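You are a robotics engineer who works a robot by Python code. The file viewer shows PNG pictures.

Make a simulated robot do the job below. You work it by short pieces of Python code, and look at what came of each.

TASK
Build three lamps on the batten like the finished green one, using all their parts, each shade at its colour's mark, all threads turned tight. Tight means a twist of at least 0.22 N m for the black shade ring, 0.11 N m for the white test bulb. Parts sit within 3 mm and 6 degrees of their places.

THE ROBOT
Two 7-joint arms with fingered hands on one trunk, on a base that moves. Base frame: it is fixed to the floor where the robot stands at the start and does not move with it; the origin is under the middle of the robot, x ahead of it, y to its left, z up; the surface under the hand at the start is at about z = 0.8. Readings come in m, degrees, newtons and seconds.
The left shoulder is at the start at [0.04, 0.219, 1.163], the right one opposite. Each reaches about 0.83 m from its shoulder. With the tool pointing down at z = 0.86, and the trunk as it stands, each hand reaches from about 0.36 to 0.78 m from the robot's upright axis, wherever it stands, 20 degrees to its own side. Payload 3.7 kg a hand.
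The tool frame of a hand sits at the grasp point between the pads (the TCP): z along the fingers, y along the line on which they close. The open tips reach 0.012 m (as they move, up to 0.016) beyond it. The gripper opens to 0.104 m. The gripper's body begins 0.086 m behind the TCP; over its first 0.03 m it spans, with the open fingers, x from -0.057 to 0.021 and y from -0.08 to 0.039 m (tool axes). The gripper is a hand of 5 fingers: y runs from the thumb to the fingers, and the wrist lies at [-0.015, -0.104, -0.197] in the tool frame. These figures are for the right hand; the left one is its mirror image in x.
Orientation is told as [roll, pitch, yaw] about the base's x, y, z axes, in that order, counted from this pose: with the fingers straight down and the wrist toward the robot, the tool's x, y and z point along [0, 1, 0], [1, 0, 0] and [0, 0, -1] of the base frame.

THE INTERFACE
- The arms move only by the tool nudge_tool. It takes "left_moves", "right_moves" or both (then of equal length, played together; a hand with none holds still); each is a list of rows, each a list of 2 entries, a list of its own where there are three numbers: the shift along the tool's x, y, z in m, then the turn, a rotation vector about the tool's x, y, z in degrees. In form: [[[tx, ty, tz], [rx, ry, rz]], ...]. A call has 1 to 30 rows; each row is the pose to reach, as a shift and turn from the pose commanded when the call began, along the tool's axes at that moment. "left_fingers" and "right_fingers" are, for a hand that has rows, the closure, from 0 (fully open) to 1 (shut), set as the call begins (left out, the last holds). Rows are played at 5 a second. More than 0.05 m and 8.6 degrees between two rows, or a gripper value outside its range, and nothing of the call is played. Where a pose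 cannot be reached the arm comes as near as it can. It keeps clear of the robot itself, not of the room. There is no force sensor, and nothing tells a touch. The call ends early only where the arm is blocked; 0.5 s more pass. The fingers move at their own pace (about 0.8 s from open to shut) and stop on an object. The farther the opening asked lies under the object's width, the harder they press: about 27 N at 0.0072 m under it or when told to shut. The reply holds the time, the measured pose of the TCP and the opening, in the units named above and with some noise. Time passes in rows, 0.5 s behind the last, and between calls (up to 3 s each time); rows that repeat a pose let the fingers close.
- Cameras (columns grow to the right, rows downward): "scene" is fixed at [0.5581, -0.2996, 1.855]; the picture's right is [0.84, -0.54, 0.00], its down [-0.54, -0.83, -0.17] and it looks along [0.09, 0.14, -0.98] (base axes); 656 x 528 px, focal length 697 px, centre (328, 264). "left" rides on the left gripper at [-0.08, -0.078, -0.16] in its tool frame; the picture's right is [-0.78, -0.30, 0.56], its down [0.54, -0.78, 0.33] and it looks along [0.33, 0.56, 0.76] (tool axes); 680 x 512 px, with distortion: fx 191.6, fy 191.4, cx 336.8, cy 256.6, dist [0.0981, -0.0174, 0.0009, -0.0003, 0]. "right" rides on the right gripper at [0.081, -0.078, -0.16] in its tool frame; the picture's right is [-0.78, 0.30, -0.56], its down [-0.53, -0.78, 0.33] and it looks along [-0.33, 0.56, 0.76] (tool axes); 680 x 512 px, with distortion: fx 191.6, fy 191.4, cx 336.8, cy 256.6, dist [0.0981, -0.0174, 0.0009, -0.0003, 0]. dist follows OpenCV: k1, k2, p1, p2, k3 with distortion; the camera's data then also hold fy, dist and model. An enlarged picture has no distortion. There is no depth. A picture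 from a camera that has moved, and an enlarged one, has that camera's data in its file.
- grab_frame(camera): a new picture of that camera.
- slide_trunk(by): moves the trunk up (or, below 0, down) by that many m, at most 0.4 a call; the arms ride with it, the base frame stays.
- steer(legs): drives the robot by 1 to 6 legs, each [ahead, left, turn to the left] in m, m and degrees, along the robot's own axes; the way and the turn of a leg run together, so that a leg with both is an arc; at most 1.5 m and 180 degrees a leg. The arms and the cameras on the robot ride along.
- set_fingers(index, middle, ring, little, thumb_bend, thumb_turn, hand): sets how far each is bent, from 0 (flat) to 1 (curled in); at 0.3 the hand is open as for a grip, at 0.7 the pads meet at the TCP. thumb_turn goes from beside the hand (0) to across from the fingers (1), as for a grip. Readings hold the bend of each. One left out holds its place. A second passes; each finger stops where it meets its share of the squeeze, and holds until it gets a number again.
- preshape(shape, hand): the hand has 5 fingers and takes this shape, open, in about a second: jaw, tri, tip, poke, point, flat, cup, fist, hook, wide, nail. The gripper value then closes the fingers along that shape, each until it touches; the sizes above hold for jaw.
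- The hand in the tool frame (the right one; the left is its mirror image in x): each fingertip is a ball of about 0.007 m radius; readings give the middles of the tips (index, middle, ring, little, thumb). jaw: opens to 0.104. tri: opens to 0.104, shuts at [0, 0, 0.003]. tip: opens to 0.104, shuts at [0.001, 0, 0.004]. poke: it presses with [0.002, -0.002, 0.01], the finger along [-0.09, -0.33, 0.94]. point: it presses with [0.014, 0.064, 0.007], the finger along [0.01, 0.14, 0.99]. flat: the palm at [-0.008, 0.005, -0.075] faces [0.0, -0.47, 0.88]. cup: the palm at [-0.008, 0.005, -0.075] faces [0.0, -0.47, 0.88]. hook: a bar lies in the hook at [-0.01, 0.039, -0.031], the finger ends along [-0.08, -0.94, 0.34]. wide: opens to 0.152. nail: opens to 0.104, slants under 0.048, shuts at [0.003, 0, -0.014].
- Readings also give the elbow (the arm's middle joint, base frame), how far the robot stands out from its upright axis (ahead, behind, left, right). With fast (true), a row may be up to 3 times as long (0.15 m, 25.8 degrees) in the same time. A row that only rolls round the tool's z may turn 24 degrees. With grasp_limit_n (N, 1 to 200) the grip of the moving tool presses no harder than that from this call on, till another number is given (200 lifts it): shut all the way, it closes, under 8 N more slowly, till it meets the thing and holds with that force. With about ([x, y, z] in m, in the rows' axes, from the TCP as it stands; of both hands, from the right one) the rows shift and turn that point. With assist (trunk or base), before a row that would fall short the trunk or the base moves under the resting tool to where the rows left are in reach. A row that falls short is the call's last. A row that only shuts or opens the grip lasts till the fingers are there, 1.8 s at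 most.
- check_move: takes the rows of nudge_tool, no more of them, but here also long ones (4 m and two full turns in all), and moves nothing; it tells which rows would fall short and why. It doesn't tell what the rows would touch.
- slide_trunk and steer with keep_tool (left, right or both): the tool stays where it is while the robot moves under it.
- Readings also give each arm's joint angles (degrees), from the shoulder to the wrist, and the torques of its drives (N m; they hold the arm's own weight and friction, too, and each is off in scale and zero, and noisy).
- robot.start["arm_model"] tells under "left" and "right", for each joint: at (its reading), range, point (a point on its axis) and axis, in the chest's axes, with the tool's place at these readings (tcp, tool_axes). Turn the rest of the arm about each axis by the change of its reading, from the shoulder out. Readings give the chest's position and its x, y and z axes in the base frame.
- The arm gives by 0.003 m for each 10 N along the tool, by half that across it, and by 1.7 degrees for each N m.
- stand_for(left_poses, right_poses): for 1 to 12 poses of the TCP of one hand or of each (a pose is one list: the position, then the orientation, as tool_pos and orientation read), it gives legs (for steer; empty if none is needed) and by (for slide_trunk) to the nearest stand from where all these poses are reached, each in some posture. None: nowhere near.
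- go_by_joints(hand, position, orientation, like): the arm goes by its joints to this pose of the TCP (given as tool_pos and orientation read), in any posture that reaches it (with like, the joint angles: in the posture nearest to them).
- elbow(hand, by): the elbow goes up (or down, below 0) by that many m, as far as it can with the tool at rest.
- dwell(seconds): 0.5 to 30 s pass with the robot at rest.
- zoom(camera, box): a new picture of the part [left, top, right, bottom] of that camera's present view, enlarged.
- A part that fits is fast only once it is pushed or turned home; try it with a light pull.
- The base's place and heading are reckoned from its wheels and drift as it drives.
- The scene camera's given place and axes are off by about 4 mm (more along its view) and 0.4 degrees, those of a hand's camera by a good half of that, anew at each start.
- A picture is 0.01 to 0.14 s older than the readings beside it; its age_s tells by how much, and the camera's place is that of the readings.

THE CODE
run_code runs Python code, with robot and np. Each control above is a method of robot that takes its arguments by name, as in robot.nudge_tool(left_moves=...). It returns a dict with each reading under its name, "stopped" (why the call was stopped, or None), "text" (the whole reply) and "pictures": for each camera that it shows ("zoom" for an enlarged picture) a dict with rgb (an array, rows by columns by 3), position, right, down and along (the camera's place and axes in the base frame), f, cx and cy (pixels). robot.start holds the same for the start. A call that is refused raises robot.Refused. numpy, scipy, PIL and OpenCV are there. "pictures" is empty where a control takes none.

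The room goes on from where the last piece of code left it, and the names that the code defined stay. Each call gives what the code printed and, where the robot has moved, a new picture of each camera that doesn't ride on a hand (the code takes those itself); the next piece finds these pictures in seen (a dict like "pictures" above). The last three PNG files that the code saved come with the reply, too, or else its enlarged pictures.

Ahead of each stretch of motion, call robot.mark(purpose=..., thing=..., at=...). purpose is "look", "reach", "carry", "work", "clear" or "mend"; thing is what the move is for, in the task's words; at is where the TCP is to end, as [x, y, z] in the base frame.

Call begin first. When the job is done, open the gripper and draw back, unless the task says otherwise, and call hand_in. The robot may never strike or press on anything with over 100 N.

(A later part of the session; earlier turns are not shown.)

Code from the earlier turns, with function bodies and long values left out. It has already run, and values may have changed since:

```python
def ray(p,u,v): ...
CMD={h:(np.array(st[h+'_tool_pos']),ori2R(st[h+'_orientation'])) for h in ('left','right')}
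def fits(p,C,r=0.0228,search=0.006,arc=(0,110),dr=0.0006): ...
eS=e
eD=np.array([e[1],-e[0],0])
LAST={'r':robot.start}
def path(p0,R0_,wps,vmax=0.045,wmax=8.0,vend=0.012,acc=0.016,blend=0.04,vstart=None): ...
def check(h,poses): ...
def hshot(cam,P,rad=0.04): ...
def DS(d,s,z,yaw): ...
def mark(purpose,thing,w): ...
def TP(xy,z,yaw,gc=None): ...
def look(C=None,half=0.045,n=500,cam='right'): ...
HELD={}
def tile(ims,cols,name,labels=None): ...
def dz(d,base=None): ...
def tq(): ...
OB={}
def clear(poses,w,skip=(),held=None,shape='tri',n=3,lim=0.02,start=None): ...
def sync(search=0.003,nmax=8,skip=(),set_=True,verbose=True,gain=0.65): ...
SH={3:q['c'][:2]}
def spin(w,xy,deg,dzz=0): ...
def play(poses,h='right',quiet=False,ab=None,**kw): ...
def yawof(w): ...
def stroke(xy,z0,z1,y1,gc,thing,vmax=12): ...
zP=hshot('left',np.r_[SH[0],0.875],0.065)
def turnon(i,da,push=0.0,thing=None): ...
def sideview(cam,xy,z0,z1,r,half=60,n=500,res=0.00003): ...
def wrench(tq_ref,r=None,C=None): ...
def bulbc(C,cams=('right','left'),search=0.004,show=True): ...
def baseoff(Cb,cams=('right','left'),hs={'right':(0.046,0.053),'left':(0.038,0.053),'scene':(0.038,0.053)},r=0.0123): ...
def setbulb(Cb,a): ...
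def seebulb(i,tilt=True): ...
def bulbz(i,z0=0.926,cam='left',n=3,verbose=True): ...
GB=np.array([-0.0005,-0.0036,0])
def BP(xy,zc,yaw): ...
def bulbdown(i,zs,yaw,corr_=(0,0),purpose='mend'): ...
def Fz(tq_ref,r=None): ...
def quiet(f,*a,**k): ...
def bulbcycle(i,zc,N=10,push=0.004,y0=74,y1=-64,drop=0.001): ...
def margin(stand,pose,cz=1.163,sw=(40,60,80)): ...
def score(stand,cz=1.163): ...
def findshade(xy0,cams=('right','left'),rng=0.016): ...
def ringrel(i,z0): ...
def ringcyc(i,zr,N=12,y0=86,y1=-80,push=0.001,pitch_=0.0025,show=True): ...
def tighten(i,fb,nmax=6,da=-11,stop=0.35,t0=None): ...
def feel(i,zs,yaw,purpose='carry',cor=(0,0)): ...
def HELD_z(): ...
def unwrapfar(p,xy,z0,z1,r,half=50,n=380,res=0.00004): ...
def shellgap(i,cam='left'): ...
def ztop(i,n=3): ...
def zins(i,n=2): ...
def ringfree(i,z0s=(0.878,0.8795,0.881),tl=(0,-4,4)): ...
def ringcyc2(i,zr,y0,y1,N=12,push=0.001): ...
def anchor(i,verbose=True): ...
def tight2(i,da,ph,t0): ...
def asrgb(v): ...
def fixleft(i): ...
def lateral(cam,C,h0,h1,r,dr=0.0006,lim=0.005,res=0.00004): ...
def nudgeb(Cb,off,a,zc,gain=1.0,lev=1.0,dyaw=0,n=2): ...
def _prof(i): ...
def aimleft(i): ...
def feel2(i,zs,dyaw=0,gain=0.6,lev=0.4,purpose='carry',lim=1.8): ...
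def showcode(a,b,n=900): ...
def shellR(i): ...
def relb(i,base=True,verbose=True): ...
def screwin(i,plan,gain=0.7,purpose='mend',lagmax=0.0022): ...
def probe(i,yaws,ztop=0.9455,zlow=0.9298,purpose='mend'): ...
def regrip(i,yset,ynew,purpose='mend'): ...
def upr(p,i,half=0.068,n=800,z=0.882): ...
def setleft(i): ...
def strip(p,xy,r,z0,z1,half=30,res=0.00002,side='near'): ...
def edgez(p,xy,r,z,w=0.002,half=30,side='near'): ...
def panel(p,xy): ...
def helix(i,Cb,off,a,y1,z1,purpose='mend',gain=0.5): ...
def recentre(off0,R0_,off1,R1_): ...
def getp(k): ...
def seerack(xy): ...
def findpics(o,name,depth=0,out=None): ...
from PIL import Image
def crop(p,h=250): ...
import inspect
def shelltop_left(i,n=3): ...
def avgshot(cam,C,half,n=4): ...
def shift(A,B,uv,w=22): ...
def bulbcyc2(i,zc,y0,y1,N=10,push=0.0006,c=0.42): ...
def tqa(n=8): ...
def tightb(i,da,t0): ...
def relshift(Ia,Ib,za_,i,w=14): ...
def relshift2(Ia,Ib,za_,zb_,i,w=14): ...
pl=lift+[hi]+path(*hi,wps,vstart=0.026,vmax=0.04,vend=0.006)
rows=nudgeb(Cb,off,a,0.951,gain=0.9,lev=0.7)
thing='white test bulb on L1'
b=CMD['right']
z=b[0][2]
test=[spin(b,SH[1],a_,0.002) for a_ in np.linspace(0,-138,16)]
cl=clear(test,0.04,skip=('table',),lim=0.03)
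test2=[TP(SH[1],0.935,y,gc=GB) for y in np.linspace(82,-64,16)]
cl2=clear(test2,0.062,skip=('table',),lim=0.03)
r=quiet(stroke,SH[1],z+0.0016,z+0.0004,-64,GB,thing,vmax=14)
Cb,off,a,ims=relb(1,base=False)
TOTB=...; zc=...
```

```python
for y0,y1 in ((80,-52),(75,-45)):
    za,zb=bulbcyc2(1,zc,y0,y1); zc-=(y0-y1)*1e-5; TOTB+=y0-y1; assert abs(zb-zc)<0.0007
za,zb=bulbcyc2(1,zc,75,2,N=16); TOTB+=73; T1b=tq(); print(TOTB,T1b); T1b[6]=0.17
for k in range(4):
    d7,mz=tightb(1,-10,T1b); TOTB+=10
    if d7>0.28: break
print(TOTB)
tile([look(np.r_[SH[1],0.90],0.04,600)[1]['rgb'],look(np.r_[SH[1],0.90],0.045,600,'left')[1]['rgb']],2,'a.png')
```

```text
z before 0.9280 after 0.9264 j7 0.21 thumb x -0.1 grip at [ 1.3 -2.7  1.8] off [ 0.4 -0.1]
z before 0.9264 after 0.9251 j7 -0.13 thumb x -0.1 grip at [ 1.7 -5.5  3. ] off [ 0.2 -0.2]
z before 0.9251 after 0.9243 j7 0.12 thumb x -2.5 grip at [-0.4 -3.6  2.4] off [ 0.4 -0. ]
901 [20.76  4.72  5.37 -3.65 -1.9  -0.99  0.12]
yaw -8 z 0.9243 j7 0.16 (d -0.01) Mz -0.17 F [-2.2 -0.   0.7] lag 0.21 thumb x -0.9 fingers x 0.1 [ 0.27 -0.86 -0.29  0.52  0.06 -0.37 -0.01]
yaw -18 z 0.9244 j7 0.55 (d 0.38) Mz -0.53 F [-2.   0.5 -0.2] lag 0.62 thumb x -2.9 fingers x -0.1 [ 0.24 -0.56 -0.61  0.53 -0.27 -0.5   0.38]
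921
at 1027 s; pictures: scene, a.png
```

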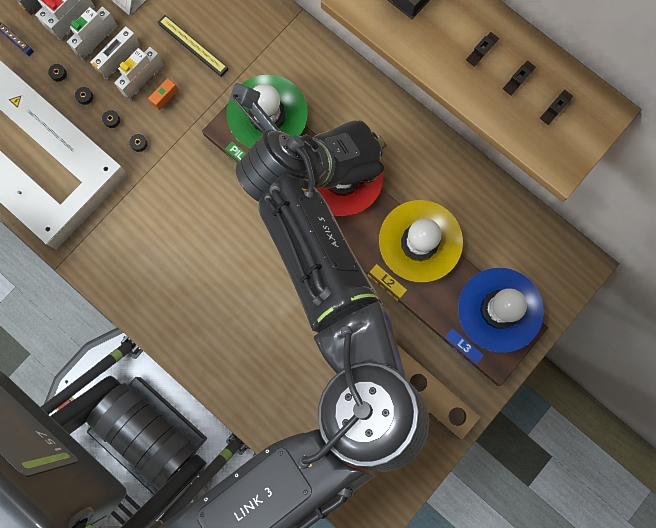

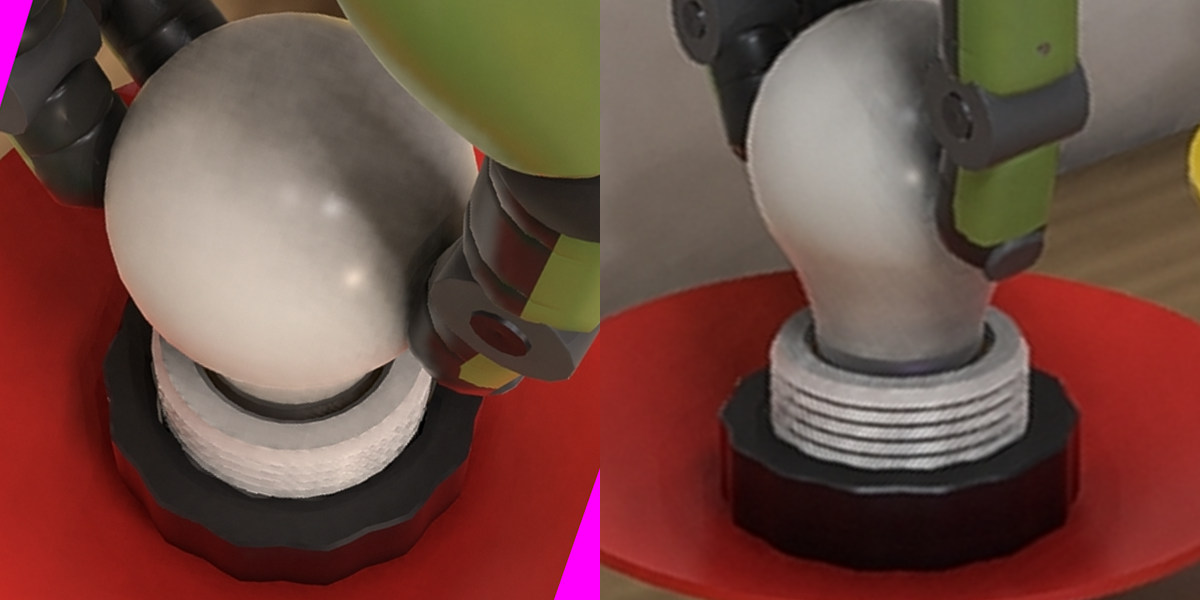

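```python
OB['bulbL1']=[('s',np.r_[SH[1],0.9244],0.0235)]
b=CMD['right']; y0=yawof(b); up=spin(dz(0.036,b),SH[1],4)
rel=[b,b,dz(0.004,b),spin(dz(0.018,b),SH[1],1),up]
end=DS(0.47,-0.44,1.00,8)
wps=[TP(SH[1]-0.025*eD[:2]-0.008*eS[:2],0.985,-9,gc=GB),DS(0.56,-0.35,1.0,0),end]
pl=path(*up,wps,vstart=0.02,vend=0.01,blend=0.03); c_=check('right',rel+pl); cl=clear(pl,0.07,skip=('table',),lim=0.04,start=up); print(len(pl),c_,cl)
assert 'every row' in c_ and min(list(cl.values())+[99])>8
mark('clear','white test bulb on L1',end); play(rel+pl,fingers=0.40)
sync(); quiet(setleft,1)
tile([look(np.r_[SH[i],0.885],0.075,480,'right')[1]['rgb'] for i in (0,1,2,3)]+[look(np.r_[SH[i],0.885],0.075,480,'left')[1]['rgb'] for i in (0,1,2,3)],4,'a.png')
```

```text
9 right hand would fall short: row 14 (row 14: joint 4 at its end (1 is at the shoulder); short by 0.004 m and 0.0 degrees; the last pose is in reach with the trunk moved by -0.05 m; with assist the robot looks for a place from which the rows are in reach) {'bulbL1': 20}
Traceback (most recent call last):
  File "code342", line 7, in <module>
    assert 'every row' in c_ and min(list(cl.values())+[99])>8
           ^^^^^^^^^^^^^^^^^^^^^^^^^^^^^^^^^^^^^^^^^^^^^^^^^^^
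AssertionError
at 1027 s; pictures: scene
```

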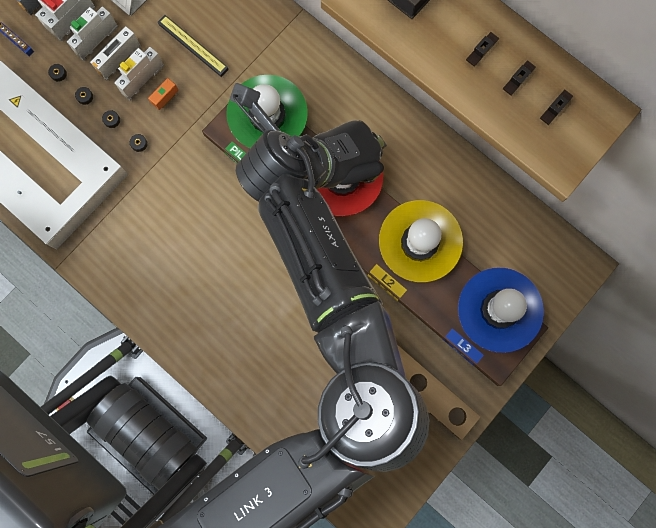

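```python
end=DS(0.515,-0.40,0.995,14)
wps=[TP(SH[1]-0.025*eD[:2]-0.008*eS[:2],0.985,-9,gc=GB),DS(0.58,-0.33,0.995,3),end]
pl=path(*up,wps,vstart=0.02,vend=0.01,blend=0.03); c_=check('right',rel+pl); cl=clear(pl,0.07,skip=('table',),lim=0.04,start=up); print(len(pl),c_,cl)
assert 'every row' in c_ and min(list(cl.values())+[99])>8
mark('clear','white test bulb on L1',end); play(rel+pl,fingers=0.36)
sync(); quiet(setleft,1)
tile([look(np.r_[SH[i],0.885],0.075,480,'right')[1]['rgb'] for i in (0,1,2,3)]+[look(np.r_[SH[i],0.885],0.075,480,'left')[1]['rgb'] for i in (0,1,2,3)],4,'a.png')
```

```text
8 every row is in reach {'bulbL1': 20}
t=1031.3 right pos [ 0.606  -0.2421  0.9963] ori [-0.4 -0.5 29.4] err mm [0.8 0.6 1.3] deg [-0.1  -0.63 -0.59] open 0.0668 q [111.9, 65.0, -107.3, 135.6, 64.8, -66.3, 64.0] chest z 1.1618 
locate right lab2:0.2 lab1:0.2 pbulb:0.1 labP:0.1 shift [0.4 0.8 0. ] [-0.1   0.04  0.04] sd 0.68
true [ 0.607  -0.2433  0.9954] [-0.28 -0.49 29.65] minus cmd mm [ 1.8  -0.56  0.41] deg [ 0.   -0.56 -0.34]
at 1031 s; pictures: scene, a.png
```

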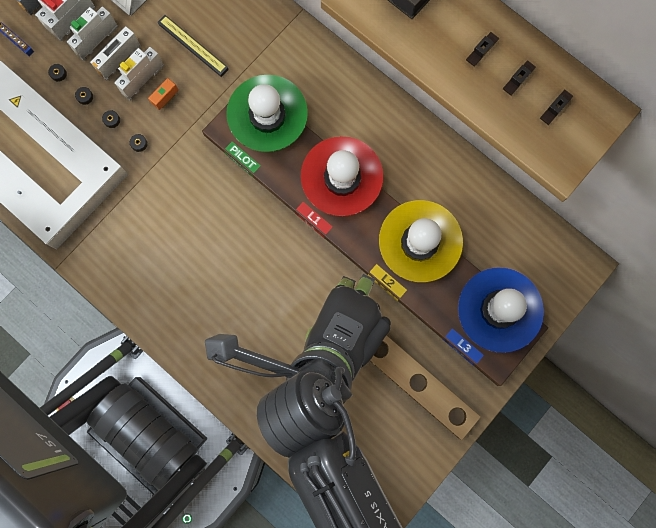

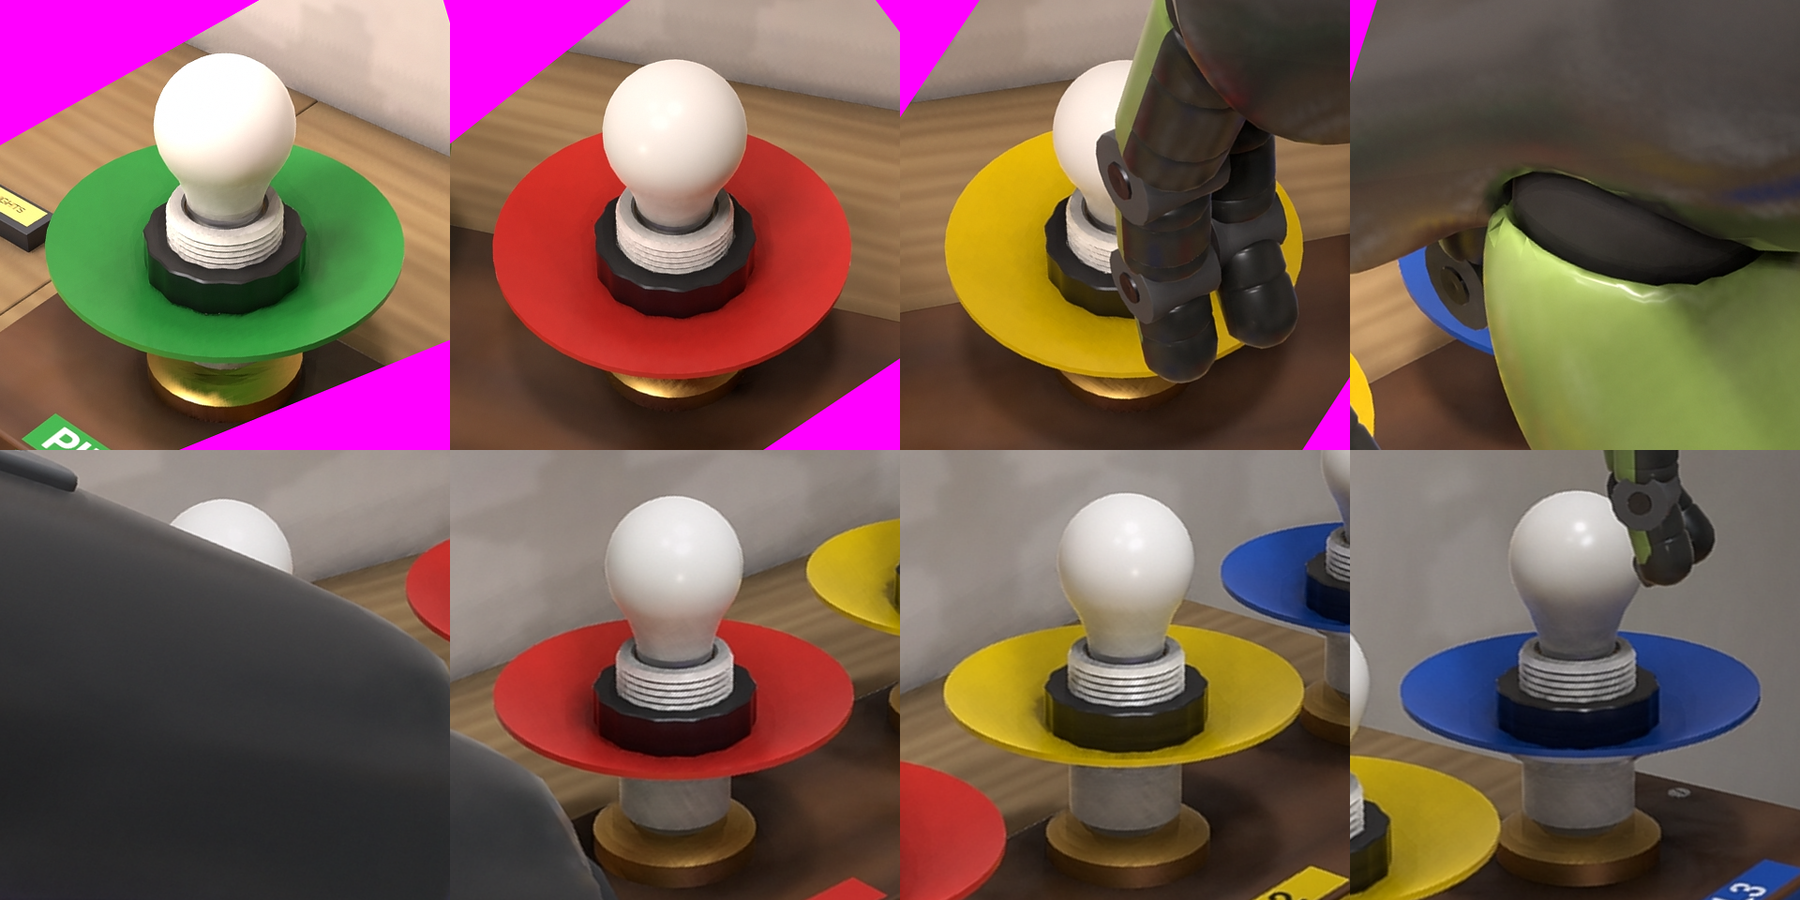

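```python
for i in (1,2,3):
    quiet(setleft,i); p_=hshot('left',np.r_[SH[i],0.87],0.07)
    e=[edgez(p_,SH[i],0.028,0.828),edgez(p_,SH[i],0.0602,0.8785,0.0012),edgez(p_,SH[i],0.0264,0.882,0.0015,half=26)]
    G=np.r_[SH[i],0.9244]; zz=hshot('left',G,0.05); f_=fits(zz,G,0.0224,search=0.004,dr=0); o,d=ray(f_['pic'],*f_['uvc']); t=(SH[i]-o[:2])@d[:2]/(d[:2]@d[:2]); P=o+t*d
    print('L%d rose edge %.4f shade rim %.4f ring top %.4f bulb centre %.4f side off %.1f mm'%(i,*e,P[2],np.linalg.norm(P[:2]-SH[i])*1000))
print('pilot',np.round([edgez(zP,SH[0],0.028,0.828),edgez(zP,SH[0],0.0602,0.8785,0.0012),edgez(zP,SH[0],0.0264,0.882,0.0015,half=26)],4))
now=robot.grab_frame(camera='scene')['pictures']['scene']['rgb']; s0=robot.start['pictures']['scene']['rgb']
Image.fromarray(np.hstack([s0,now,(0.5*np.float32(s0)+0.5*np.float32(now)).astype(np.uint8)]).astype(np.uint8)).save('a.png')
print(LAST['r']['text'])
```

```text
L1 rose edge 0.8279 shade rim 0.8779 ring top 0.8811 bulb centre 0.9244 side off 0.2 mm
L2 rose edge 0.8277 shade rim 0.8784 ring top 0.8812 bulb centre 0.9245 side off 0.2 mm
L3 rose edge 0.8281 shade rim 0.8780 ring top 0.8813 bulb centre 0.9244 side off 0.2 mm
pilot [0.8262 0.8789 0.8807]
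time: 1031.3
left_tool_pos: [0.2684, 0.2065, 1.0285]
left_orientation: [0.1, 0.0, -54.0]
left_opening: 0.1035
left_shape: jaw
left_bend: [0.3, 0.3, 0.3, 0.3, 0.3, 0.97]
left_fingertips: [[-0.0059, 0.0582, 0.0027], [0.0111, 0.0594, 0.0041], [0.0281, 0.0597, 0.0], [0.0432, 0.057, -0.0195], [0.0007, -0.0585, 0.0014]]
left_joint angles: [94.1, 117.1, -76.9, 135.6, 129.1, -78.8, -50.2]
left_joint torques: [0.4, -0.64, 3.59, -1.99, 0.64, 0.69, 0.21]
left_elbow: [-0.063, 0.2979, 1.1607]
right_tool_pos: [0.606, -0.2421, 0.9963]
right_orientation: [-0.4, -0.5, 29.4]
right_opening: 0.0668
right_shape: tri
right_bend: [0.44, 0.45, 0.95, 0.96, 0.44, 0.99]
right_fingertips: [[0.0094, 0.0403, 0.0039], [-0.0088, 0.0398, 0.0041], [-0.0248, -0.0065, -0.0544], [-0.0371, -0.0086, -0.0616], [-0.0004, -0.0424, 0.0027]]
right_joint angles: [111.9, 65.0, -107.3, 135.6, 64.8, -66.3, 64.0]
right_joint torques: [10.05, -3.67, 4.69, -1.62, -0.74, 0.42, 0.15]
right_elbow: [0.4766, -0.5982, 1.2123]
right joints allow a turn about the tool's z of: [110.0, -220.0]
trunk travel left (down, up): [-0.399, 0.073]
robot x, y, heading: [0.1601, -0.1715, 16.1]
stands out: [0.479, 0.345, 0.575, 0.564]
chest position: [0.1606, -0.1672, 1.1618]
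chest axes: [[0.9606, 0.278, -0.0001], [-0.278, 0.9606, -0.0005], [-0.0001, 0.0005, 1.0]]
at 1031 s; pictures: a.png
```

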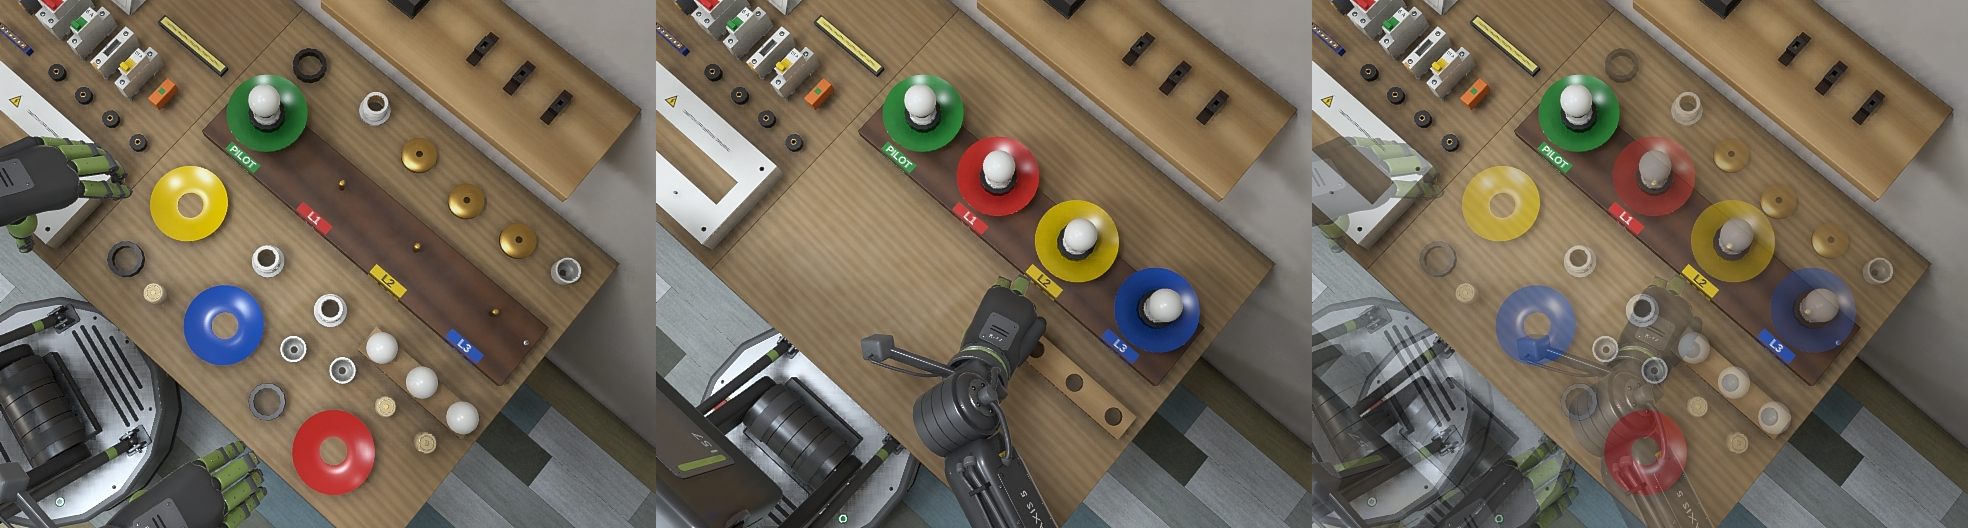

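Request:
hand_in()

```text
Handed in.
```

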